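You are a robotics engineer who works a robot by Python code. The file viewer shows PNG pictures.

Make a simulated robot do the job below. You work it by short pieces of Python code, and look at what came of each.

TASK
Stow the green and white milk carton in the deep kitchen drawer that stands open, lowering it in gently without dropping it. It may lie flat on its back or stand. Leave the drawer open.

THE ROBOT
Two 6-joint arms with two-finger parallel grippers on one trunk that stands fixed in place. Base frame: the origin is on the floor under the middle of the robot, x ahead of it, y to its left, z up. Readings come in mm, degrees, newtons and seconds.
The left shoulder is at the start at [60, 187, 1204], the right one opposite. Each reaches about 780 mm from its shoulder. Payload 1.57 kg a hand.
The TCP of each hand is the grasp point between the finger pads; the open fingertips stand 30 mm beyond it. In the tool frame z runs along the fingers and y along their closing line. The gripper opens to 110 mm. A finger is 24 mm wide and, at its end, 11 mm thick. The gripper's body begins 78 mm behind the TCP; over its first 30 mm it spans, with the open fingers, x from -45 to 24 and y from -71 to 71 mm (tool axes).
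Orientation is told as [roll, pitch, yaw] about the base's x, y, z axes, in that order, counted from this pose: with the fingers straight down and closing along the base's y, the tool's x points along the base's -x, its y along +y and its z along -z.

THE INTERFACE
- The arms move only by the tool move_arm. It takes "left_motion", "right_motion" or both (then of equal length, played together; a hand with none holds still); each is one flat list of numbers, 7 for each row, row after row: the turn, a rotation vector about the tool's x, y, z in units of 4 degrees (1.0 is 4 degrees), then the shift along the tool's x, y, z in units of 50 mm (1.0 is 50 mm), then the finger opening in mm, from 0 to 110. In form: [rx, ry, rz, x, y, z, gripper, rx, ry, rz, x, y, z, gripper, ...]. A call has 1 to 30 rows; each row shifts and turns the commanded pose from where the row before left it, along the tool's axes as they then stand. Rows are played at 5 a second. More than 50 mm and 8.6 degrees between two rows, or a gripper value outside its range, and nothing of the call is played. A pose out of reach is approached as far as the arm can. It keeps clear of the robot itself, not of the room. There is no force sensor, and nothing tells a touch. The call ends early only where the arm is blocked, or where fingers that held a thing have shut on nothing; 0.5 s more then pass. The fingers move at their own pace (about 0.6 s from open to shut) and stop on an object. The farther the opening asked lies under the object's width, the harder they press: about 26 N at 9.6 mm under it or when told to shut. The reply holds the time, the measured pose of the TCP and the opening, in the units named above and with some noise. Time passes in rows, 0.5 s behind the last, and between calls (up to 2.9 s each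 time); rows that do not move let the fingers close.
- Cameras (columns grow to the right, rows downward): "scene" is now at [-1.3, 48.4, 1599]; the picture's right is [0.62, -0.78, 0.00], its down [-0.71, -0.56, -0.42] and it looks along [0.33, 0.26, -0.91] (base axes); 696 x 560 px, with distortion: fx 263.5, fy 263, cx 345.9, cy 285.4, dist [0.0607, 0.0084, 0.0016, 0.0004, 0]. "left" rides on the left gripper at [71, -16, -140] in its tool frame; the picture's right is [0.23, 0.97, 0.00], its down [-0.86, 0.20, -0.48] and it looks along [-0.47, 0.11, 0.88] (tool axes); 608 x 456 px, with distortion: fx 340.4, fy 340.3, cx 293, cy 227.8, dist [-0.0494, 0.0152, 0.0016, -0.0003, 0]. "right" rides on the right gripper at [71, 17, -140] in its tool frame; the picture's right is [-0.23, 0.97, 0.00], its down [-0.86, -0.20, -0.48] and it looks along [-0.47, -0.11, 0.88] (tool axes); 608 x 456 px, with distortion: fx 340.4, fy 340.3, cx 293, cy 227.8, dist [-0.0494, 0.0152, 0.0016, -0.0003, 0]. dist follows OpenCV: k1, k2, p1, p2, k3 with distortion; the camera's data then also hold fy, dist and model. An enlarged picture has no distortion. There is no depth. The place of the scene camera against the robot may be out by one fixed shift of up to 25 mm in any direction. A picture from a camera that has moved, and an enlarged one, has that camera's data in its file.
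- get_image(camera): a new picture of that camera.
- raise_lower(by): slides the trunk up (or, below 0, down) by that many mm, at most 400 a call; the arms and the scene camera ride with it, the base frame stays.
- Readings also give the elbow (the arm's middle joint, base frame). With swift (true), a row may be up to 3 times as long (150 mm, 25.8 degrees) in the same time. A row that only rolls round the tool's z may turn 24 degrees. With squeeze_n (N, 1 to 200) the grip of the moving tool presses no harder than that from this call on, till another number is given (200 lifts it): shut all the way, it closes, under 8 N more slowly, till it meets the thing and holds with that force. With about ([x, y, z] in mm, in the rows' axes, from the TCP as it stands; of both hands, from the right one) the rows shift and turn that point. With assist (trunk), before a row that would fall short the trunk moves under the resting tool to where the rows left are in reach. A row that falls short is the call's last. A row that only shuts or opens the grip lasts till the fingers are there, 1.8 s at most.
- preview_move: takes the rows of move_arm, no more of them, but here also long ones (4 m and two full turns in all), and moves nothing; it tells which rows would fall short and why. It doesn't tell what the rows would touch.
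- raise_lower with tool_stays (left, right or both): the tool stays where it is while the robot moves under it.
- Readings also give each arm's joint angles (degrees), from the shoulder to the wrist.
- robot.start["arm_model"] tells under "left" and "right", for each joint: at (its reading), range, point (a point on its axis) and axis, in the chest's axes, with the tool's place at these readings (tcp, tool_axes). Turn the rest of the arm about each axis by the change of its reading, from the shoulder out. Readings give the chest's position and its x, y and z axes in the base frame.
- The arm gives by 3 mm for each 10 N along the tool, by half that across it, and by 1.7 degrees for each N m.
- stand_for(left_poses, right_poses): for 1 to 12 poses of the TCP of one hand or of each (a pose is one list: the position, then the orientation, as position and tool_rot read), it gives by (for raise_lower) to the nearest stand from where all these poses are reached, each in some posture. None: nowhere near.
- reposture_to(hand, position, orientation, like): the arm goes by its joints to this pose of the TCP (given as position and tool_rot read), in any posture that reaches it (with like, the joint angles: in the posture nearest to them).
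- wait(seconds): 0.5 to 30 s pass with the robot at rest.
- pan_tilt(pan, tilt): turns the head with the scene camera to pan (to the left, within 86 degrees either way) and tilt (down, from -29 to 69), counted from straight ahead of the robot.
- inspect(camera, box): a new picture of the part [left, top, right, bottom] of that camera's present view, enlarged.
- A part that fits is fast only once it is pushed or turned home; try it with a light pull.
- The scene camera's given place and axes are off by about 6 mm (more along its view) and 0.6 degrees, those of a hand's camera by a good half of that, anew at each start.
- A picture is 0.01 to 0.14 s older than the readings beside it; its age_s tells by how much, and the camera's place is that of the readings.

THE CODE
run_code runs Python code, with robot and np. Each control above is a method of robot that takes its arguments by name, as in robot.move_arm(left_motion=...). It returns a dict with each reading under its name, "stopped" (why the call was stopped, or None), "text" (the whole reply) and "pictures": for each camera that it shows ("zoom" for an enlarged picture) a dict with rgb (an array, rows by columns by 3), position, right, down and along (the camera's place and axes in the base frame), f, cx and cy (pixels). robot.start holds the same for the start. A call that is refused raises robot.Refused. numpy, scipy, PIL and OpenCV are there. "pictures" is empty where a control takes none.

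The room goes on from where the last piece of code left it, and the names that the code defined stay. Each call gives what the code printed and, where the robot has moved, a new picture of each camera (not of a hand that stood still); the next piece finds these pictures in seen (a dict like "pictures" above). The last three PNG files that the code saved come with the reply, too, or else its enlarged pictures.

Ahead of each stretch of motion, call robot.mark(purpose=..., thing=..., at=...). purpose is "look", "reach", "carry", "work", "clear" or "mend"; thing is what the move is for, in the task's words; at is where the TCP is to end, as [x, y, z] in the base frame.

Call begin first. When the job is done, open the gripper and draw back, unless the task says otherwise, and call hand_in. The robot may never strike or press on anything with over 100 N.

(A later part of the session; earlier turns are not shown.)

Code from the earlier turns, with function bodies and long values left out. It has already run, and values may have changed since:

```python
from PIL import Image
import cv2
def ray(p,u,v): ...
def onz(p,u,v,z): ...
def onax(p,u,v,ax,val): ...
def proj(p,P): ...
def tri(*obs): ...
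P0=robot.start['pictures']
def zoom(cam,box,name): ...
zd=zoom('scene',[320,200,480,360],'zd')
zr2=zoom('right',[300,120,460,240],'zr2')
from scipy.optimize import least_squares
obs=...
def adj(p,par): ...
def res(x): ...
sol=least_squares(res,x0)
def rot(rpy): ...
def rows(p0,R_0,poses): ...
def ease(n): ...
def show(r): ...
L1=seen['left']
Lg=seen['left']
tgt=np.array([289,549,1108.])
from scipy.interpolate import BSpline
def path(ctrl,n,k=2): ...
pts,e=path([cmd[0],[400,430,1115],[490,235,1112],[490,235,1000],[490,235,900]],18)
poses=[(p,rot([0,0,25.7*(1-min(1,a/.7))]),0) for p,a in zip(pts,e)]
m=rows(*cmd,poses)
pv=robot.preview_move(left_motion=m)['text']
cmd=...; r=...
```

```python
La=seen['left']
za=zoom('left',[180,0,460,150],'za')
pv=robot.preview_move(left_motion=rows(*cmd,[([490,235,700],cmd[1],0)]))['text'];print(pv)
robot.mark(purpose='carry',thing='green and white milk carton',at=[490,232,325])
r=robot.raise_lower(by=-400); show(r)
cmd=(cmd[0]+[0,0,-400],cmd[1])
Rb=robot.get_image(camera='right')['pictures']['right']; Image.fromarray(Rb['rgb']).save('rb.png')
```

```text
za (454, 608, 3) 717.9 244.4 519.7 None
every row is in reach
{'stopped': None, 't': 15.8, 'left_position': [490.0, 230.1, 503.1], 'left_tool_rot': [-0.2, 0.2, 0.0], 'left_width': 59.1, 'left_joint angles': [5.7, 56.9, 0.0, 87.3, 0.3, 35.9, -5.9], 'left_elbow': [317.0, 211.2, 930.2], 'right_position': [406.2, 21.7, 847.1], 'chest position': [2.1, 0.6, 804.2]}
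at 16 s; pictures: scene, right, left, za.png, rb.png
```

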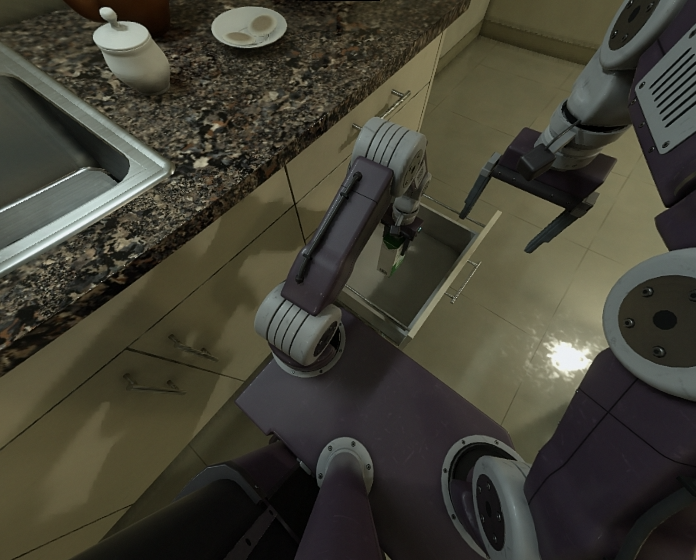

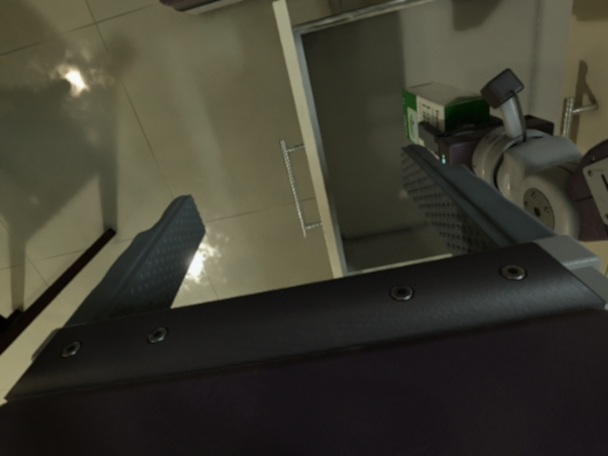

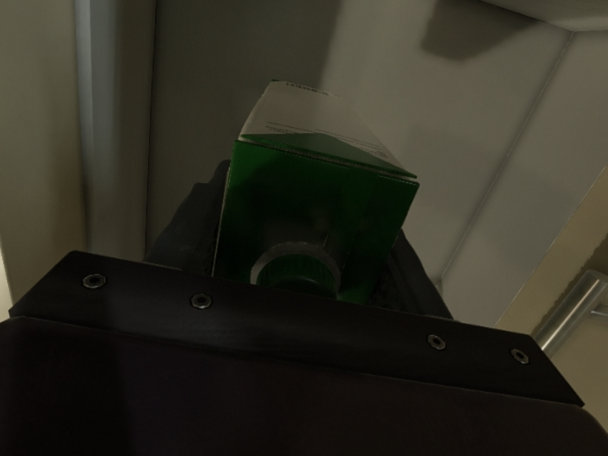

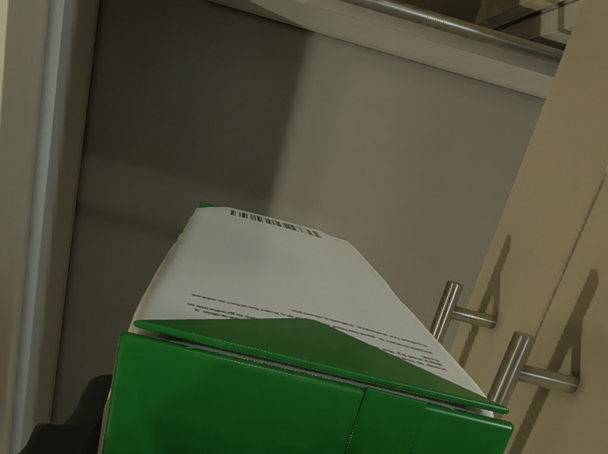

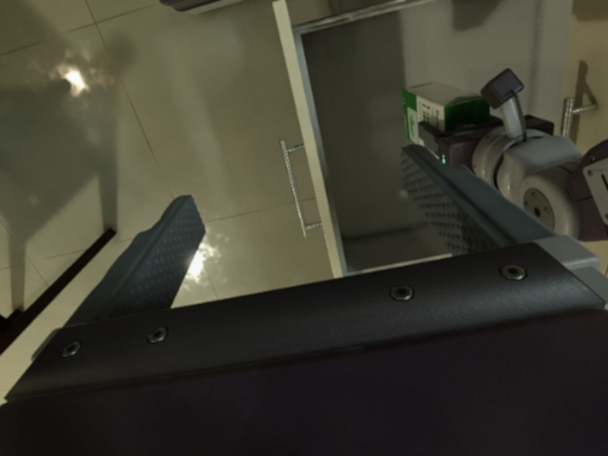

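```python
Lb=seen['left'];Sb=seen['scene']
def enh(p,name,sc=2,g=.55,top=None):
    a=p['rgb'].astype(float); top=top or np.percentile(a,99)
    a=(np.clip(a/top,0,1)**g*255).astype(np.uint8)
    im=Image.fromarray(a); im.resize((im.width*sc,im.height*sc),Image.BICUBIC).save(name+'.png')
zb=robot.inspect(camera='right',box=[310,190,450,295])['pictures']['zoom']
zsb=robot.inspect(camera='scene',box=[335,190,515,355])['pictures']['zoom']
enh(Lb,'Lb',g=.8);enh(zb,'zb',g=.7);enh(zsb,'zsb',g=.7)
```

```text
at 16 s; pictures: Lb.png, zb.png, zsb.png
```

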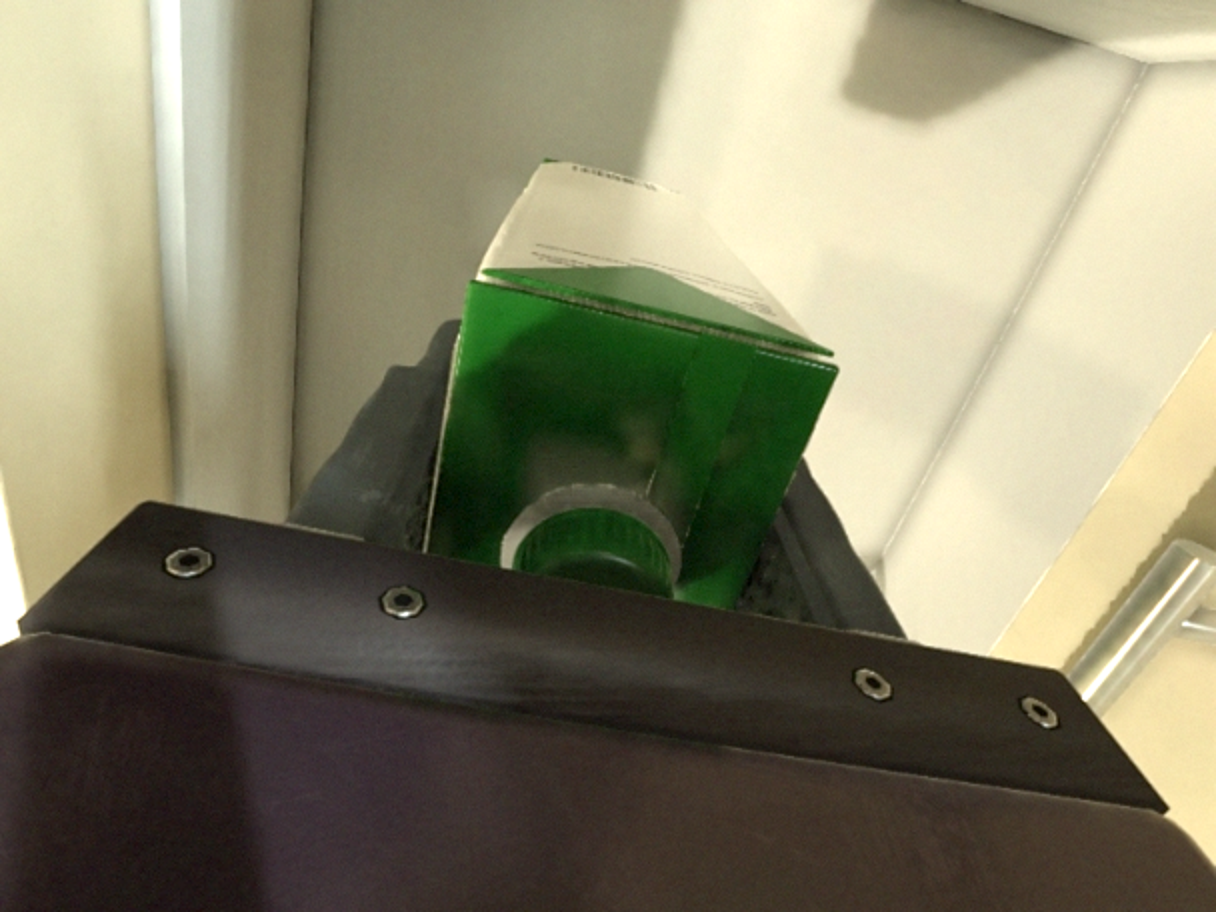

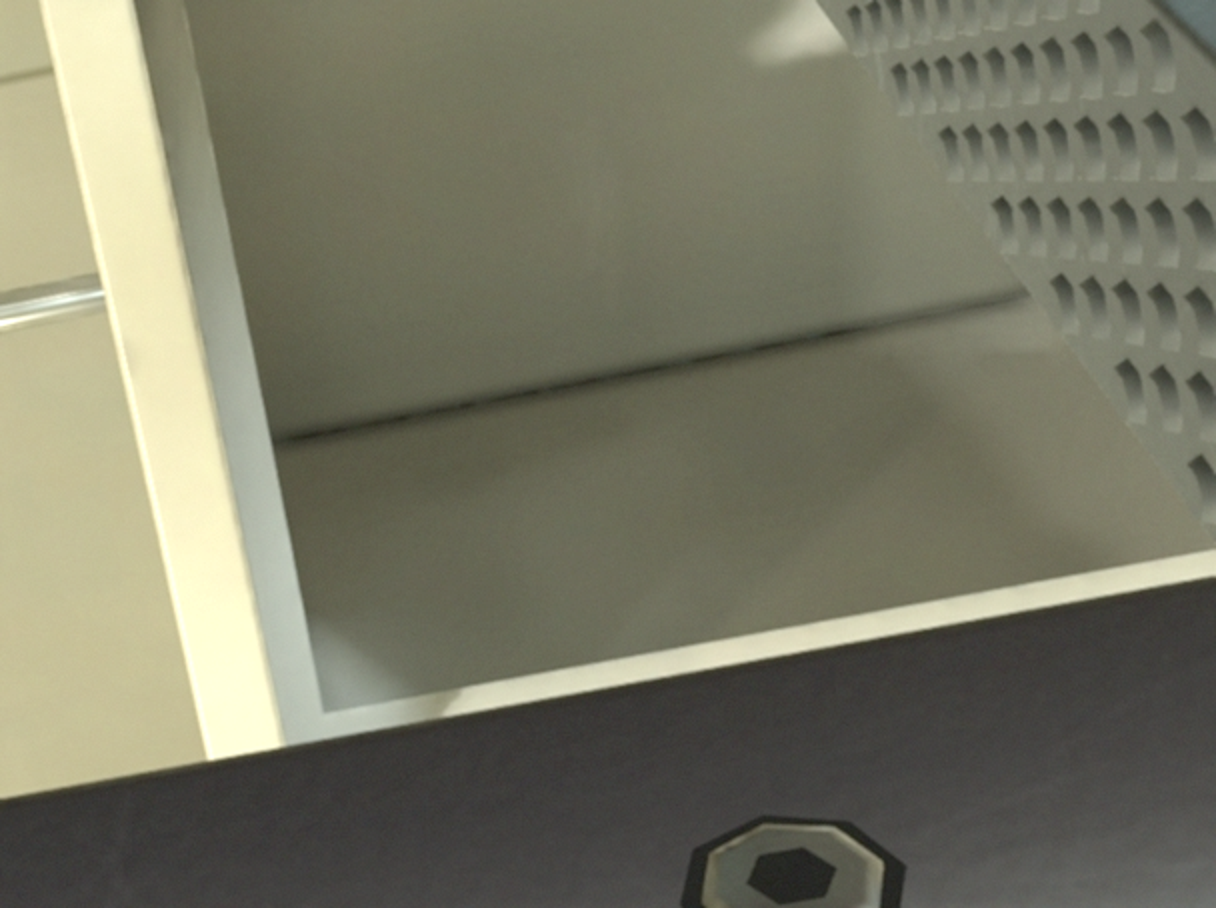

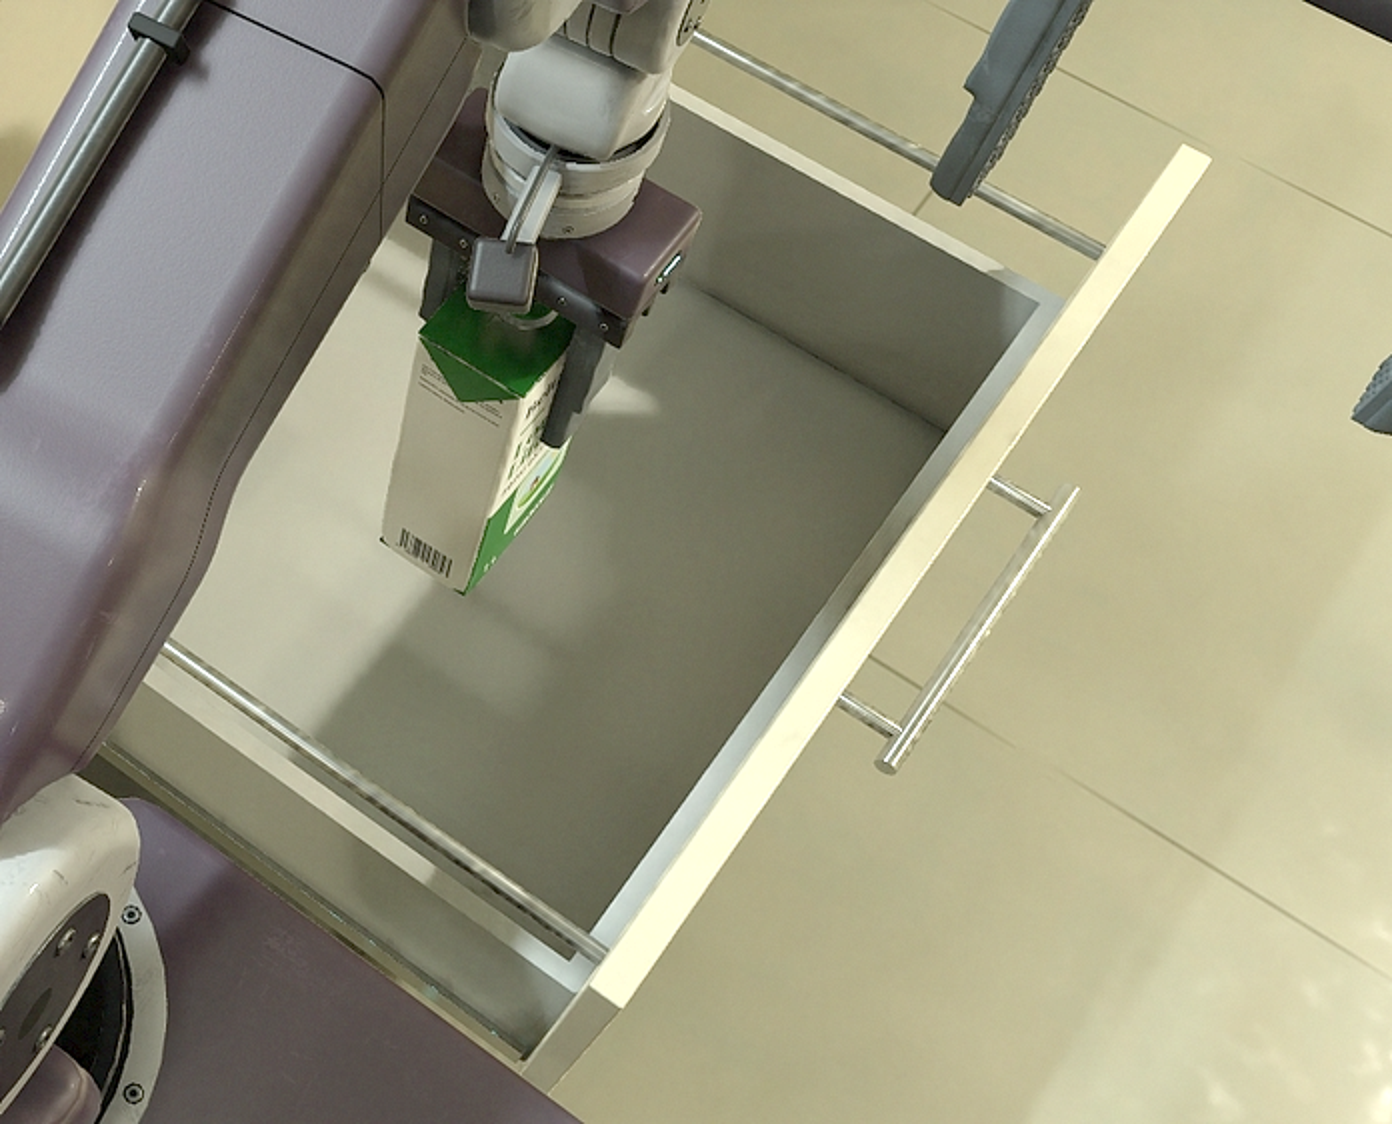

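```python
obs2={k:list(v) for k,v in obs.items() if k!='bfb'}
obs2['fno']+=[('s',zsb,622/2,1008/2)];obs2['fni']+=[('s',zsb,591/2,985/2)]
obs2['ffo']+=[('s',zsb,1211/2,158/2)];obs2['ffi']+=[('s',zsb,1184/2,144/2)]
obs2['hn']+=[('s',zsb,886/2,766/2),('l',La,154.5,48),('r',Rb,282.5,141)]
obs2['hf']+=[('s',zsb,1074/2,488/2),('l',La,150,157),('r',Rb,306,236)]
obs2['bft']=[('r',zr2,118,314),('r',zb,323/2,712/2),('s',zsb,1040/2,303/2),('s',zd,499,278)]
obs2['h3n']+=[('l',za,455,283),('l',Lb,1197/2,549/2)];obs2['h2n']+=[('l',za,524,334),('r',Rb,568.5,97)]
obs2['h1n']+=[('l',La,488,190)]
lines={'xf':(0,[('r',zb,280/2,441/2),('r',zb,1020/2,296/2),('r',zr2,110,254),('r',zr2,380,196),('s',zsb,940/2,430/2),('s',zsb,720/2,300/2),('l',Lb,882/2,557/2)]),
'xn':(0,[('l',Lb,1146/2,64/2),('l',Lb,965/2,1/2),('l',za,310,31),('l',za,540,97)]),
'yf':(1,[('l',Lb,312/2,10/2),('l',Lb,291/2,480/2),('l',za,98,10),('l',za,56,400)]),
'yr':(1,[('l',Lb,1146/2,64/2),('l',Lb,882/2,557/2)])}
names=list(obs2)
def res(x,sym=True):
    cp={'s':x[0:6],'l':x[6:12],'r':x[12:18]}; zf=x[18]; lv=dict(zip(lines,x[19:23])); X=dict(zip(names,x[23:].reshape(-1,3)))
    r=[]
    for n in names:
        for c,p,u,v in obs2[n]:
            r+=list((proj(adj(p,cp[c]),X[n])[0]-[u,v])/(.8+p['f']/800))
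    for n,(ax,ol) in lines.items():
        for c,p,u,v in ol: r.append((onz(adj(p,cp[c]),u,v,zf)[ax]-lv[n])/1.5)
    r+=list(x[0:3]/15)+list(x[3:6]/.4)+list(x[6:9]/2.5)+list(x[9:12]/.25)+list(x[12:15]/2.5)+list(x[15:18]/.25)
    for a,b in[('fno','ffo'),('fni','ffi'),('fno','fni'),('hn','hf'),('h3n','h3f'),('h2n','h2f'),('h1n','h1f'),('rn','rf')]:
        r.append((X[a][2]-X[b][2])/1)
    for a,b in [('h1n','h2n'),('h2n','h3n'),('h1f','h2f'),('h2f','h3f')]:
        r+=list((X[a][:2]-X[b][:2])/1)
    r+=[X['bft'][0]-lv['xf'],X['bft'][1]-lv['yf'],(lv['xf']+lv['xn']-X['hn'][0]-X['hf'][0])/2]
    return np.array(r)
x0=np.concatenate([sol.x[:18],[169,833,310,55,500]]+[tri(*[o[1:] for o in obs2[n]])[0] for n in names])
so=least_squares(res,x0); print(so.cost); print(so.x[:18].reshape(3,6).round(2)); print(so.x[18:23].round(1), np.sqrt(np.diag(np.linalg.inv(so.jac.T@so.jac)))[18:23].round(1))
for n,X in zip(names,so.x[23:].reshape(-1,3)): print(n,X.round())
cs,cl,cr=so.x[:6],so.x[6:12],so.x[12:18]
print('foot near -y',tri((adj(zsb,cs),465/2,595/2),(adj(Lb,cl),544/2,158/2),(adj(Rb,cr),402,88)))
print('foot near +y',tri((adj(zsb,cs),380/2,541/2),(adj(Lb,cl),680/2,193/2)))
print('top near -y',tri((adj(zsb,cs),521/2,398/2),(adj(Lb,cl),470/2,281/2),(adj(Rb,cr),443,106)))
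for z in (150,160,170,180):
    print(z,{n:[round(onz(adj(p,{'s':cs,'l':cl,'r':cr}[c]),u,v,z)[ax]) for c,p,u,v in ol] for n,(ax,ol) in lines.items()})
# counter height from granite texture, in two left-camera views
def ortho(p,z):
    xs,ys=np.meshgrid(np.arange(170,330,.5),np.arange(395,490,.5))
    uv=proj(p,np.stack([xs.ravel(),ys.ravel(),np.full(xs.size,z)],1)).astype(np.float32)
    return cv2.remap(cv2.cvtColor(p['rgb'],cv2.COLOR_RGB2GRAY),uv[:,0].reshape(xs.shape),uv[:,1].reshape(xs.shape),cv2.INTER_LINEAR)
sift=cv2.SIFT_create()
for A,B in[(P0['left'],L1),(P0['left'],Lg),(L1,Lg)]:
    ka,da=sift.detectAndCompute(A['rgb'],None);kb,db=sift.detectAndCompute(B['rgb'],None)
    zz=[]
    for m1,m2 in cv2.BFMatcher().knnMatch(da,db,k=2):
        if m1.distance<.75*m2.distance:
            X,e_=tri((A,*ka[m1.queryIdx].pt),(B,*kb[m1.trainIdx].pt))
            if e_[0]<2 and 880<X[2]<930: zz.append(X[2])
    print(len(zz),np.percentile(zz,[25,50,75]))
```

```text
2993.7451790681666
[[  6.55  27.23  11.25   0.27   1.23  -1.44]
 [-11.4  -21.3    2.82   2.46  -1.35  -2.44]
 [ 11.22  20.55  -3.14  -0.57   2.21  -2.41]]
[186.  785.3 331.6  48.7 540.9] [4.2 3.5 2.4 2.4 3.8]
fno [254.  40. 447.]
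fni [255.  56. 447.]
ffo [824.  21. 447.]
ffi [825.  37. 447.]
hn [458. -10. 381.]
hf [655. -17. 382.]
h3n [493. 407. 485.]
h3f [692. 403. 482.]
h2n [495. 412. 541.]
h2f [697. 407. 546.]
h1n [494. 414. 752.]
h1f [697. 406. 751.]
rn [289.  62. 403.]
rf [784.  38. 403.]
bft [785.  49. 346.]
foot near -y (array([433.6, 206.7, 356. ]), [11.2, 16.3, 9.9])
foot near +y (array([448.8, 268.1, 302.8]), [9.6, 9.6])
top near -y (array([427.6, 200.8, 567. ]), [17.6, 15.5, 12.3])
150 {'xf': [821, 830, 797, 808, 819, 823, 750], 'xn': [327, 320, 326, 337], 'yf': [37, 18, 60, 42], 'yr': [575, 561]}
160 {'xf': [815, 824, 793, 804, 811, 815, 743], 'xn': [329, 322, 327, 337], 'yf': [40, 22, 61, 44], 'yr': [568, 554]}
170 {'xf': [810, 818, 790, 800, 803, 808, 736], 'xn': [331, 324, 328, 338], 'yf': [43, 25, 63, 46], 'yr': [560, 546]}
180 {'xf': [804, 812, 786, 796, 796, 800, 729], 'xn': [332, 325, 329, 339], 'yf': [47, 29, 64, 47], 'yr': [552, 539]}
439 [905.7 906.9 907.7]
294 [908.3 910.5 911.4]
546 [902.5   905.6   914.475]
at 16 s; pictures: none, as the robot has not moved
```

```python
print(proj(Rb,[[472,381,519],[472,381,662]]))
obs2['h2n']=obs2['h2n'][:-1]; obs2['h3n']+=[('r',Rb,568.5,97)]
x0=np.concatenate([sol.x[:18],[169,833,310,55,500]]+[tri(*[o[1:] for o in obs2[n]])[0] for n in names])
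so=least_squares(res,x0,loss='soft_l1'); print(so.cost); print(so.x[:18].reshape(3,6).round(2)); print(so.x[18:23].round(1), np.sqrt(np.diag(np.linalg.inv(so.jac.T@so.jac)))[18:23].round(1))
for n,X in zip(names,so.x[23:].reshape(-1,3)): print(n,X.round())
cs,cl,cr=so.x[:6],so.x[6:12],so.x[12:18]
print('foot near -y',tri((adj(zsb,cs),465/2,595/2),(adj(Lb,cl),544/2,158/2),(adj(Rb,cr),402,88)))
print('foot near +y',tri((adj(zsb,cs),380/2,541/2),(adj(Lb,cl),680/2,193/2)))
print('top near -y',tri((adj(zsb,cs),521/2,398/2),(adj(Lb,cl),470/2,281/2),(adj(Rb,cr),443,106)))
for z in (150,160,170,180):
    print(z,{n:[round(onz(adj(p,{'s':cs,'l':cl,'r':cr}[c]),u,v,z)[ax]) for c,p,u,v in ol] for n,(ax,ol) in lines.items()})
```

```text
[[568.28194112  94.89803055]
 [676.35408491 114.97158187]]
103.387555698304
[[ 7.49  2.98 13.21  0.6  -0.07 -0.17]
 [-0.66  0.7   1.46  0.13 -0.37  0.12]
 [ 0.46 -0.79 -1.94 -0.15 -0.17 -0.27]]
[189.4 830.1 323.3  50.5 534.2] [4.9 4.3 2.7 2.7 4.1]
fno [278.  22. 442.]
fni [278.  39. 442.]
ffo [871.  21. 442.]
ffi [872.  37. 442.]
hn [477. -17. 393.]
hf [676. -18. 393.]
h3n [479. 382. 514.]
h3f [679. 382. 514.]
h2n [479. 382. 658.]
h2f [679. 382. 658.]
h1n [479. 382. 804.]
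h1f [679. 382. 804.]
rn [314.  43. 388.]
rf [833.  39. 388.]
bft [830.  50. 334.]
foot near -y (array([445.7, 203.7, 358.9]), [0.6, 0.6, 1.0])
foot near +y (array([446.1, 259.3, 354.7]), [0.0, 0.0])
top near -y (array([446.4, 204.1, 544.6]), [1.9, 1.1, 0.8])
150 {'xf': [858, 859, 846, 847, 860, 862, 722], 'xn': [316, 314, 319, 319], 'yf': [37, 36, 42, 44], 'yr': [562, 562]}
160 {'xf': [851, 852, 842, 843, 852, 854, 716], 'xn': [318, 316, 320, 320], 'yf': [40, 39, 44, 46], 'yr': [555, 555]}
170 {'xf': [845, 846, 837, 839, 844, 846, 710], 'xn': [320, 318, 321, 321], 'yf': [44, 43, 46, 48], 'yr': [548, 548]}
180 {'xf': [839, 840, 833, 835, 836, 838, 704], 'xn': [322, 320, 322, 322], 'yf': [48, 46, 47, 50], 'yr': [541, 541]}
at 16 s; pictures: none, as the robot has not moved
```

```python
lines['xf']=(0,lines['xf'][1][:-1])
so=least_squares(res,x0); print(so.cost); print(so.x[:18].reshape(3,6).round(2)); print(so.x[18:23].round(1), np.sqrt(np.diag(np.linalg.inv(so.jac.T@so.jac)))[18:23].round(1))
for n,X in zip(names,so.x[23:].reshape(-1,3)): print(n,X.round())
cs,cl,cr=so.x[:6],so.x[6:12],so.x[12:18]
print('foot near -y',tri((adj(zsb,cs),465/2,595/2),(adj(Lb,cl),544/2,158/2),(adj(Rb,cr),402,88)))
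print('foot near +y',tri((adj(zsb,cs),380/2,541/2),(adj(Lb,cl),680/2,193/2)))
print('top near -y',tri((adj(zsb,cs),521/2,398/2),(adj(Lb,cl),470/2,281/2),(adj(Rb,cr),443,106)))
for z in (170,180,190,200):
    print(z,{n:[round(onz(adj(p,{'s':cs,'l':cl,'r':cr}[c]),u,v,z)[ax]) for c,p,u,v in ol] for n,(ax,ol) in lines.items()})
print('shadow tip',tri((adj(zb,cr),748/2,62/2),(adj(zsb,cs),660/2,410/2),(adj(zr2,cr),257,123),(adj(zd,cs),357,307)))
```

```text
18.10693879770772
[[ 6.6   2.44 13.92  0.55 -0.17 -0.08]
 [ 0.06  1.2   1.13  0.04 -0.34  0.22]
 [-0.24 -1.26 -1.52 -0.17 -0.3  -0.21]]
[189.2 833.4 323.4  50.2 533.7] [4.1 3.8 2.4 2.4 3.6]
fno [279.  22. 442.]
fni [280.  38. 442.]
ffo [874.  21. 442.]
ffi [875.  37. 442.]
hn [478. -18. 393.]
hf [678. -18. 393.]
h3n [479. 382. 514.]
h3f [680. 382. 514.]
h2n [479. 382. 659.]
h2f [680. 382. 659.]
h1n [479. 382. 804.]
h1f [680. 382. 804.]
rn [315.  42. 388.]
rf [836.  39. 388.]
bft [833.  50. 333.]
foot near -y (array([446.4, 203.5, 359.2]), [0.3, 0.5, 0.8])
foot near +y (array([446.5, 258.9, 355.9]), [0.2, 0.2])
top near -y (array([447.1, 204.2, 544.3]), [1.6, 0.8, 0.9])
170 {'xf': [847, 848, 840, 841, 847, 848], 'xn': [320, 318, 321, 321], 'yf': [44, 43, 45, 48], 'yr': [547, 547]}
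180 {'xf': [841, 842, 836, 837, 839, 840], 'xn': [322, 321, 323, 322], 'yf': [47, 47, 47, 50], 'yr': [540, 540]}
190 {'xf': [835, 835, 832, 833, 831, 832], 'xn': [324, 323, 324, 323], 'yf': [51, 51, 48, 52], 'yr': [533, 533]}
200 {'xf': [828, 829, 828, 829, 823, 824], 'xn': [327, 325, 325, 324], 'yf': [55, 54, 50, 54], 'yr': [526, 526]}
shadow tip (array([734.8, 213.2, 185.1]), [4.0, 2.7, 4.1, 2.6])
at 16 s; pictures: none, as the robot has not moved
```

```python
robot.mark(purpose='carry',thing='green and white milk carton',at=[490,231,339])
tgt=cmd[0]+[0,0,-147]
fr=np.cumsum([6,16,25,28,25,20,14,8,5])/147
poses=[(cmd[0]+(tgt-cmd[0])*a,cmd[1],0) for a in fr]
r=robot.move_arm(left_motion=rows(*cmd,poses)); show(r)
cmd=(poses[-1][0],poses[-1][1]);print(cmd[0])
zc=robot.inspect(camera='right',box=[350,30,470,140])['pictures']['zoom']
zsc=robot.inspect(camera='scene',box=[345,230,425,310])['pictures']['zoom']
enh(zc,'zc',g=.8);enh(zsc,'zsc',g=.8)
```

```text
{'stopped': None, 't': 18.7, 'left_position': [489.0, 230.1, 355.9], 'left_tool_rot': [-0.2, 0.3, 0.0], 'left_width': 59.1, 'left_joint angles': [5.7, 82.4, 0.0, 70.6, 0.4, 27.2, -6.0], 'left_elbow': [347.4, 217.5, 805.9], 'right_position': [406.2, 21.8, 847.0], 'chest position': [2.1, 0.6, 804.2]}
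[490. 235. 353.]
at 19 s; pictures: scene, left, zc.png, zsc.png
```

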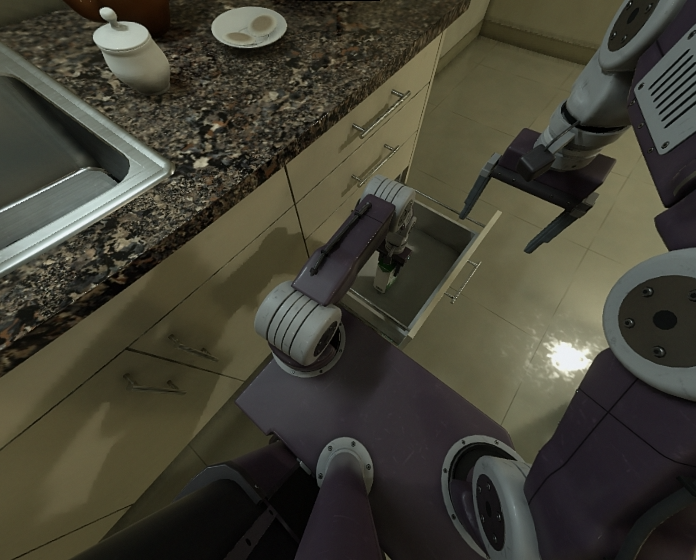

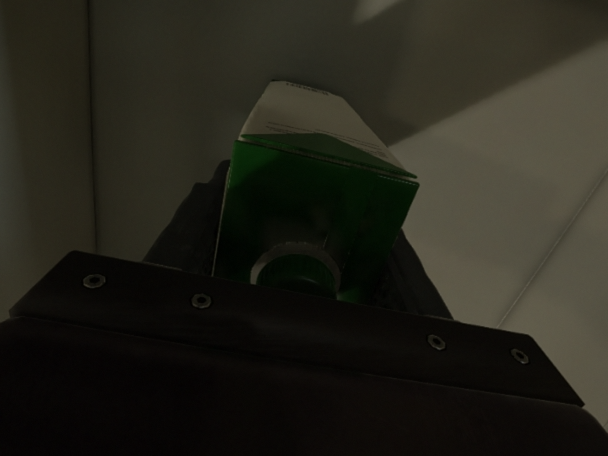

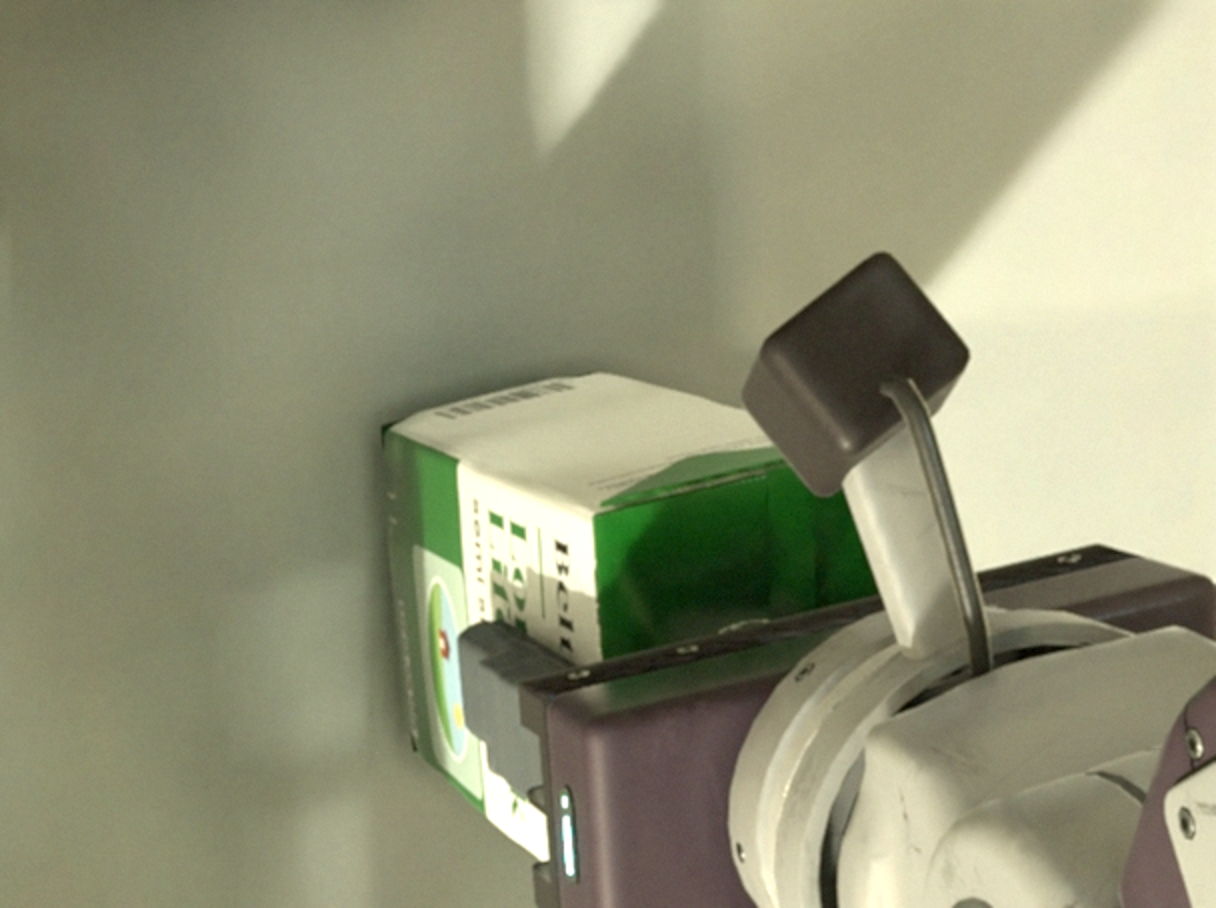

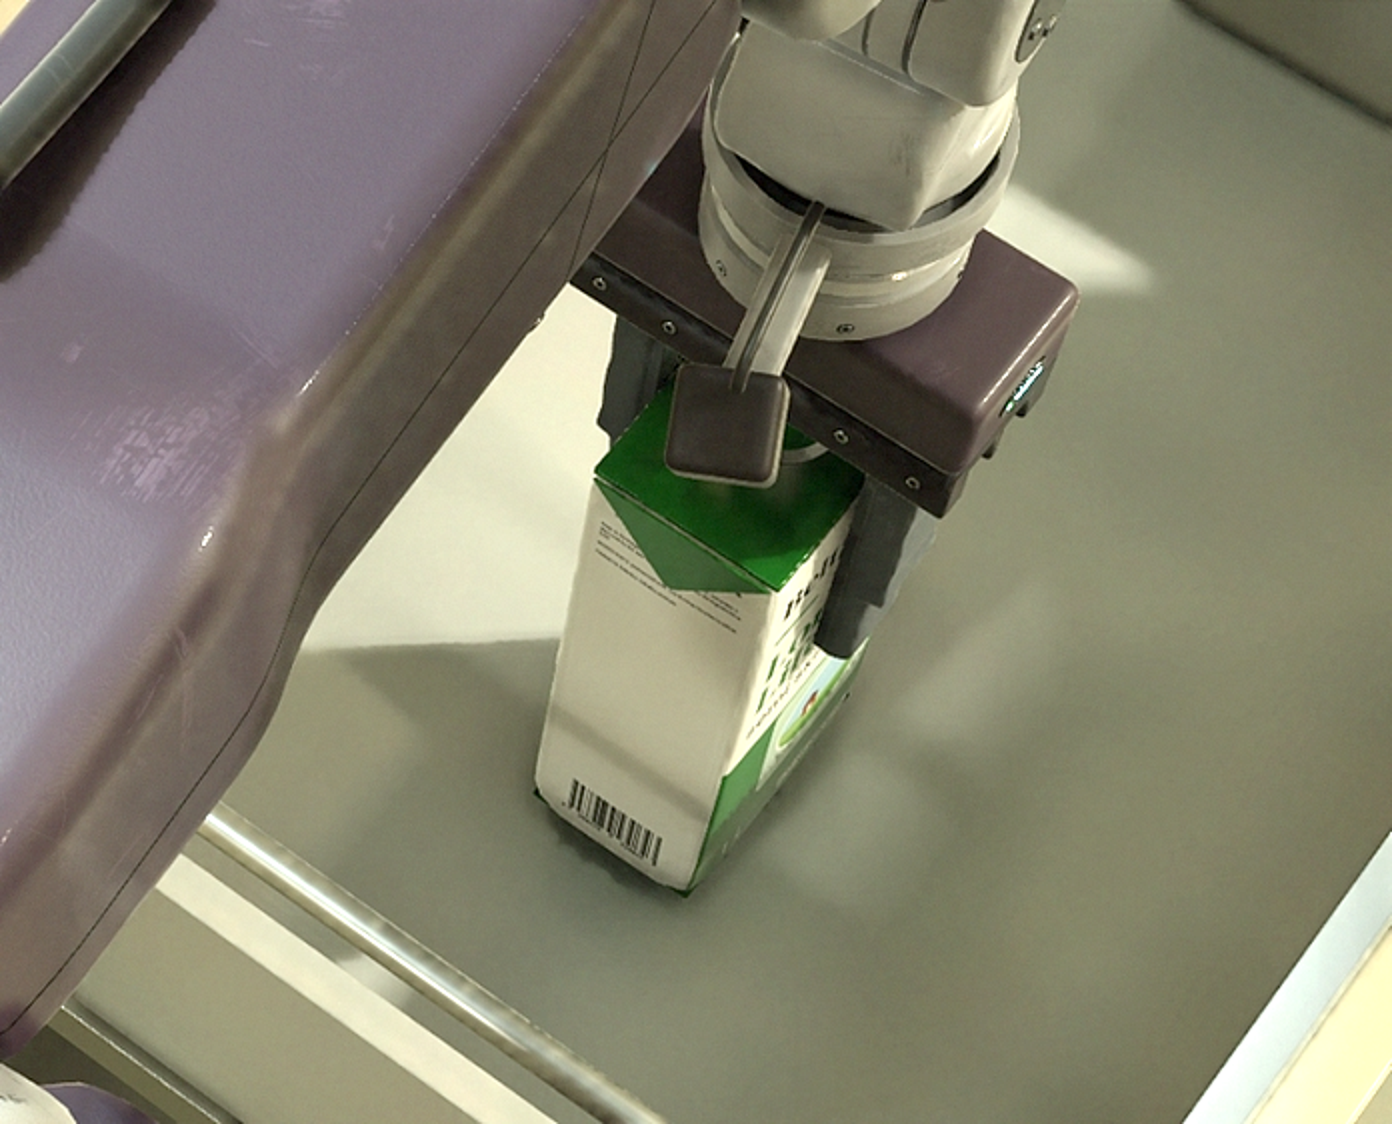

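```python
Lc=seen['left']
from scipy.ndimage import gaussian_filter,map_coordinates
def edge(p,z,y0,xr):
    g=gaussian_filter(p['rgb'].astype(float).mean(2),.7)
    ys=np.arange(y0-14,y0+14,.25);xs=np.linspace(*xr,60)
    pr=[]
    for y in ys:
        uv=proj(p,np.stack([xs,np.full(60,y),np.full(60,z)],1)); pr.append(map_coordinates(g,[uv[:,1],uv[:,0]],order=1).mean())
    pr=np.array(pr); pr-=np.polyval(np.polyfit(ys,pr,1),ys)
    return ys[pr.argmin()]
for z in (180,185,190,195):
    o=[(edge(p,z,50,(440,560)),edge(p,z,534,(450,580))) for p in(Lb,Lc)]
    print(z,o,[b-a for a,b in o])
print('light tip',tri((adj(Lc,cl),354,24),(adj(zc,cr),545/2,158/2)))
print('foot',tri((adj(Lc,cl),272,79),(adj(zc,cr),382/2,425/2),(adj(zsc,cs),686/2,897/2)))
```

```text
180 [(np.float64(46.25), np.float64(533.0)), (np.float64(45.75), np.float64(543.0))] [np.float64(486.75), np.float64(497.25)]
185 [(np.float64(48.0), np.float64(530.0)), (np.float64(48.5), np.float64(538.0))] [np.float64(482.0), np.float64(489.5)]
190 [(np.float64(49.75), np.float64(532.5)), (np.float64(51.0), np.float64(532.25))] [np.float64(482.75), np.float64(481.25)]
195 [(np.float64(51.5), np.float64(529.25)), (np.float64(53.75), np.float64(527.0))] [np.float64(477.75), np.float64(473.25)]
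light tip (array([393.8, 255. , 199.5]), [1.1, 1.1])
foot (array([445.8, 203.6, 211.7]), [0.6, 0.8, 0.5])
at 19 s; pictures: none, as the robot has not moved
```

```python
robot.mark(purpose='carry',thing='green and white milk carton',at=[489,230,335])
poses=[(cmd[0]-[0,0,a],cmd[1],0) for a in np.cumsum([5,5,4,3,3,2])]
r=robot.move_arm(left_motion=rows(*cmd,poses)); show(r)
cmd=(poses[-1][0],poses[-1][1]);print(cmd[0],'held back by',r['left_position'][2]-cmd[0][2]-2.9)
zc2=robot.inspect(camera='right',box=[350,30,470,140])['pictures']['zoom']
zsc2=robot.inspect(camera='scene',box=[345,230,425,310])['pictures']['zoom']
enh(zc2,'zc2',g=.8);enh(zsc2,'zsc2',g=.8)
```

```text
{'stopped': None, 't': 20.3, 'left_position': [488.8, 229.7, 334.8], 'left_tool_rot': [-0.1, 0.3, 0.0], 'left_width': 59.1, 'left_joint angles': [5.6, 86.8, 0.0, 66.1, 0.0, 27.3, -5.6], 'left_elbow': [344.4, 217.9, 788.3], 'right_position': [406.0, 21.7, 847.0], 'chest position': [1.8, 0.5, 804.3]}
[490. 235. 331.] held back by 0.9000000000000115
at 20 s; pictures: scene, left, zc2.png, zsc2.png
```

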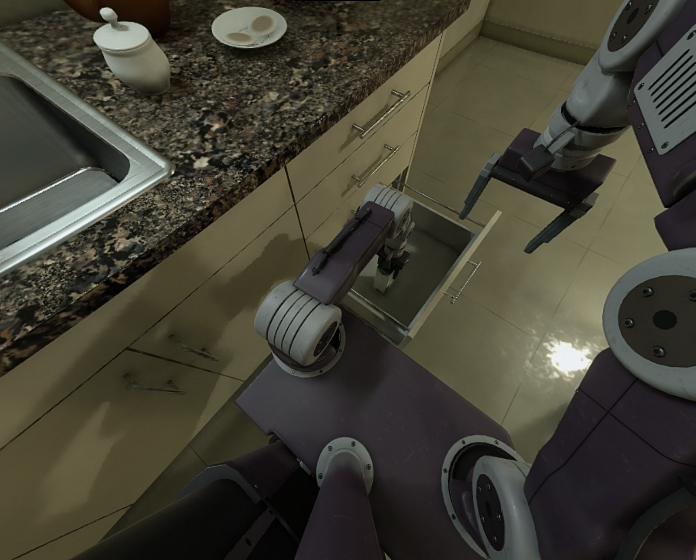

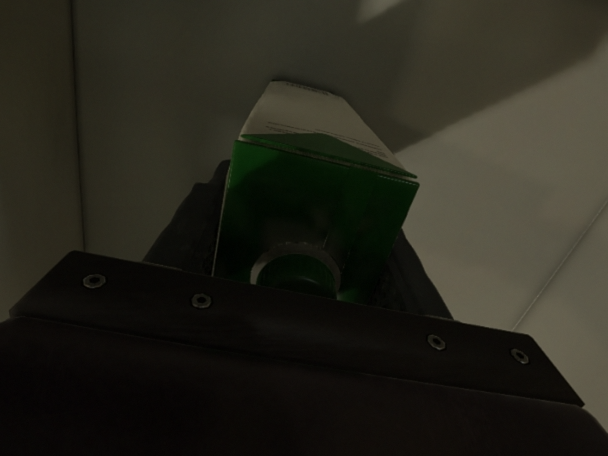

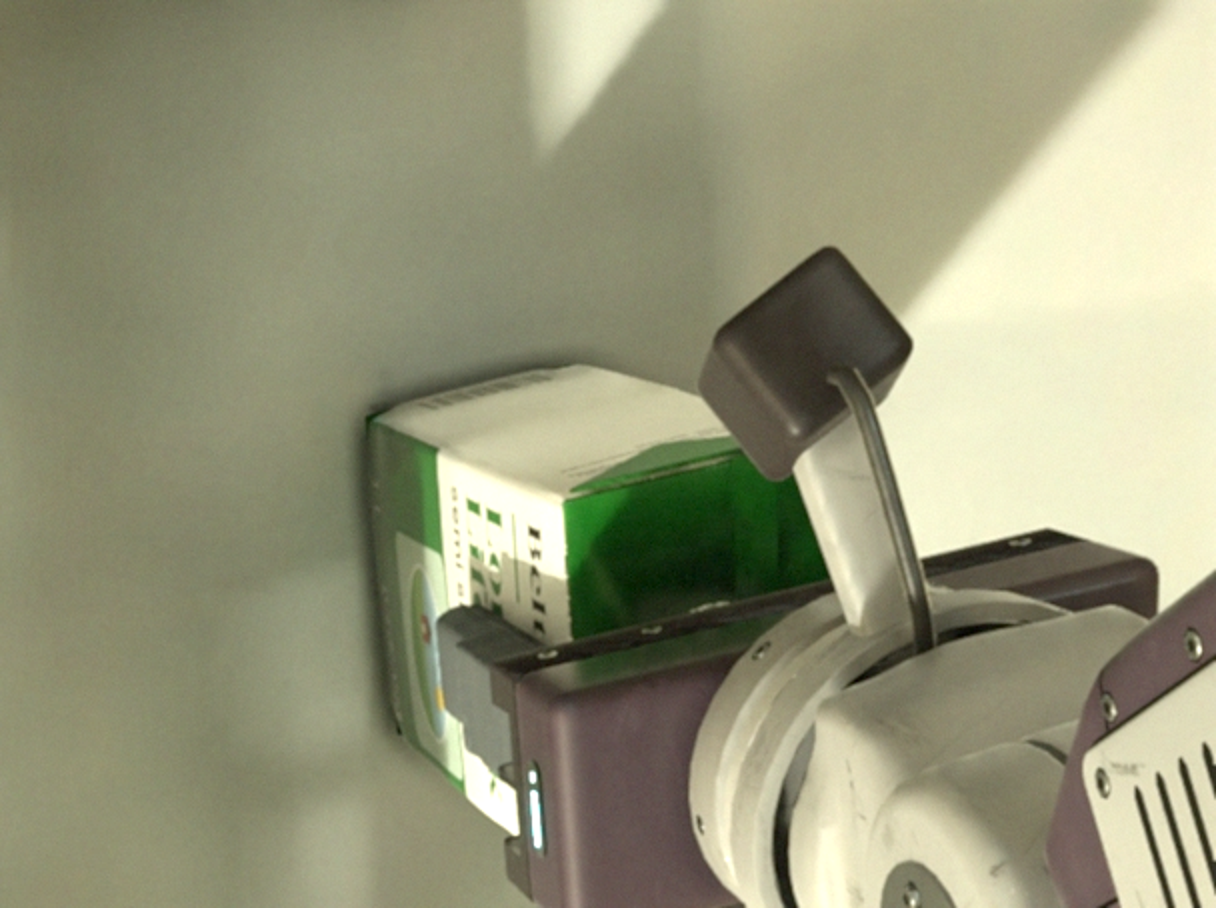

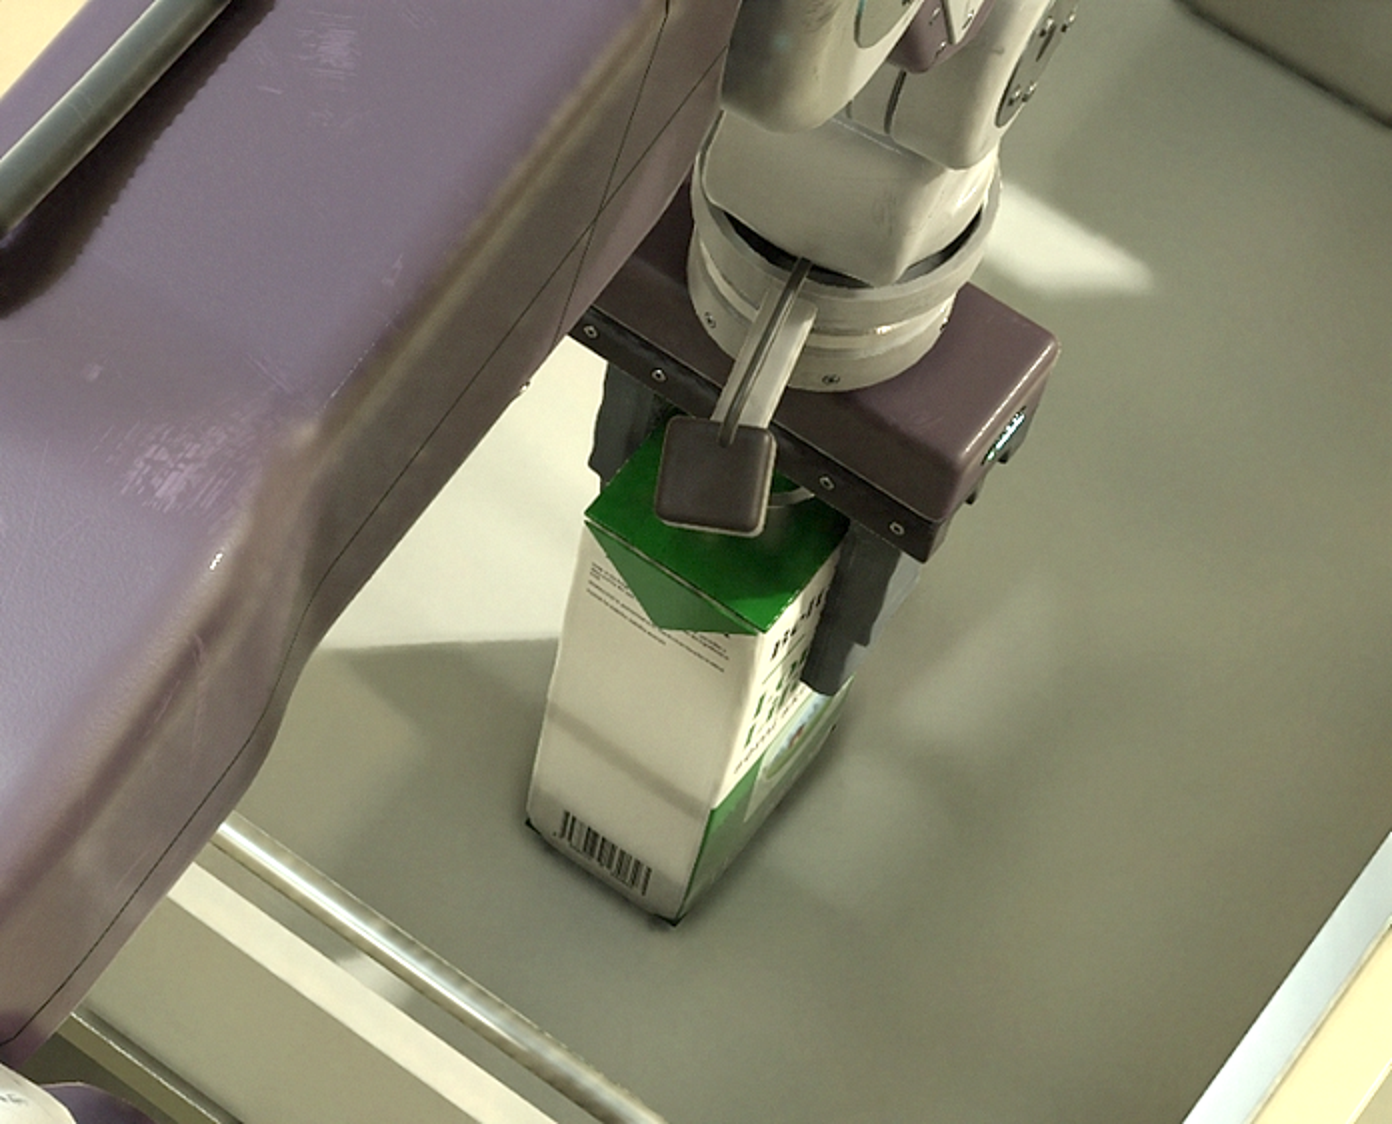

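```python
Ld=seen['left']
poses=[(cmd[0]-[0,0,a],cmd[1],0) for a in (2,4)]
r=robot.move_arm(left_motion=rows(*cmd,poses)); show(r)
cmd=(poses[-1][0],poses[-1][1]);print(cmd[0],'held back by',r['left_position'][2]-cmd[0][2]-2.9)
zsc3=robot.inspect(camera='scene',box=[345,230,425,310])['pictures']['zoom']
Le=robot.get_image(camera='left')['pictures']['left']
def flow(A,B,pts,w=31):
    a,b=[cv2.cvtColor(x['rgb'],cv2.COLOR_RGB2GRAY) for x in(A,B)]
    p=np.array(pts,np.float32).reshape(-1,1,2)
    return (cv2.calcOpticalFlowPyrLK(a,b,p,None,winSize=(w,w))[0]-p)[:,0].round(2)
print('22mm step',flow(zsc,zsc2,[(308,410),(335,292)]))
print('4mm step',flow(zsc2,zsc3,[(303,426),(328,313),(500,218)]))
print('in hand',flow(Lc,Ld,[(240,140),(415,180)]),flow(Ld,Le,[(240,140),(415,180)]))
enh(zsc3,'zsc3',g=.8)
```

```text
{'stopped': None, 't': 21.0, 'left_position': [488.7, 229.6, 334.7], 'left_tool_rot': [0.0, 0.3, 0.1], 'left_width': 59.1, 'left_joint angles': [5.6, 87.0, 0.0, 65.8, 0.0, 27.4, -5.5], 'left_elbow': [347.5, 214.1, 785.7], 'right_position': [405.9, 21.6, 847.4], 'chest position': [0.3, -0.2, 804.4]}
[490. 235. 327.] held back by 4.799999999999988
22mm step [[-4.69 14.08]
 [-5.15 19.73]]
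4mm step [[-0.1   0.25]
 [-0.14  0.23]
 [ 0.09 -0.15]]
in hand [[ 0.01  0.  ]
 [-0.14 -0.01]] [[-0.01  0.01]
 [ 0.   -0.02]]
at 21 s; pictures: scene, zsc3.png
```

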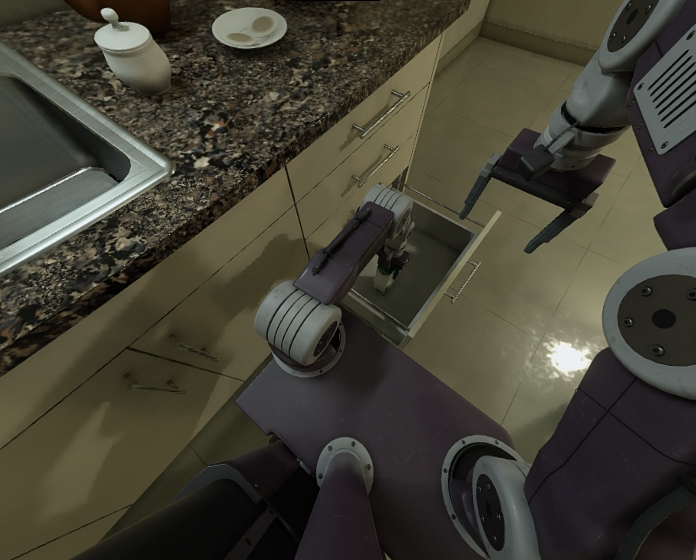

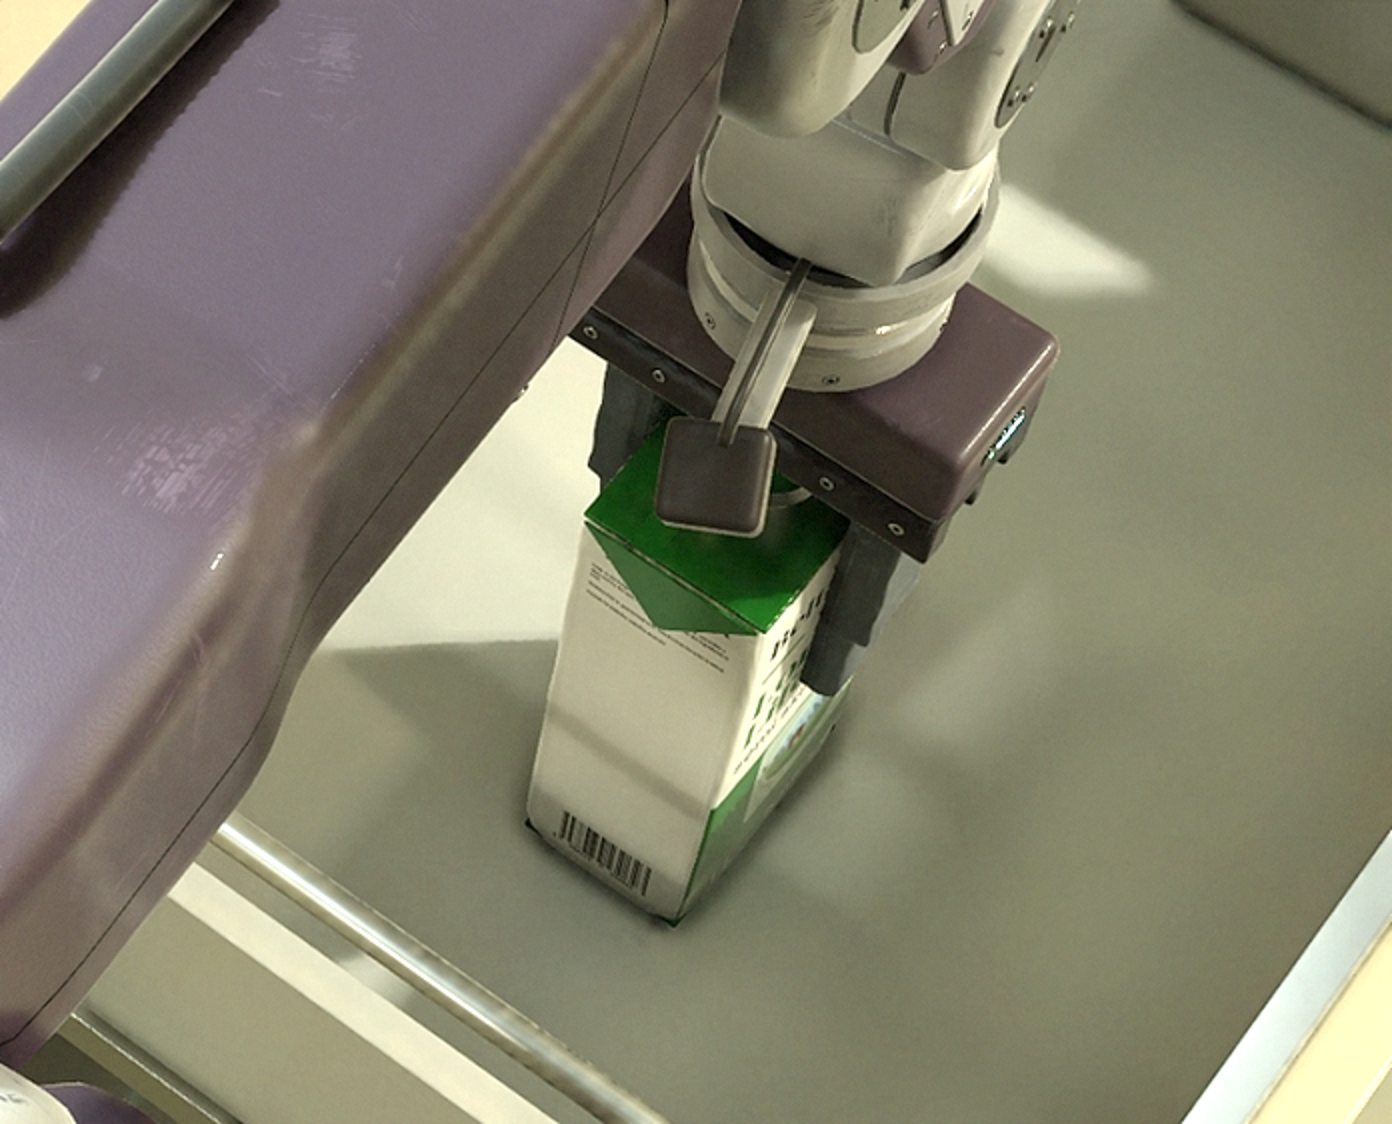

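```python
robot.mark(purpose='clear',thing='green and white milk carton',at=[489,230,600])
poses=[(cmd[0],cmd[1],98)]+[(cmd[0]+[0,0,270*a],cmd[1],98) for a in ease(10)]
r=robot.move_arm(left_motion=rows(*cmd,poses)); show(r)
cmd=(poses[-1][0],poses[-1][1])
ze=robot.inspect(camera='scene',box=[335,190,515,355])['pictures']['zoom'];enh(ze,'ze',sc=1,g=.8)
zf=robot.inspect(camera='right',box=[260,0,560,240])['pictures']['zoom'];enh(zf,'zf',sc=1,g=.8)
print('drawer front moved (px)',flow(zsb,ze,[(311,504),(605,79),(443,383)]))
```

```text
{'stopped': None, 't': 24.0, 'left_position': [491.9, 230.8, 600.1], 'left_tool_rot': [-0.1, 0.3, 0.1], 'left_width': 98.2, 'left_joint angles': [5.5, 44.3, 0.0, 87.3, 0.0, 48.6, -5.5], 'left_elbow': [278.8, 207.4, 985.6], 'right_position': [406.4, 22.1, 847.2], 'chest position': [0.5, -1.5, 804.4]}
drawer front moved (px) [[-0.06 -0.1 ]
 [-0.28  0.29]
 [-0.12 -0.01]]
at 24 s; pictures: scene, left, ze.png, zf.png
```

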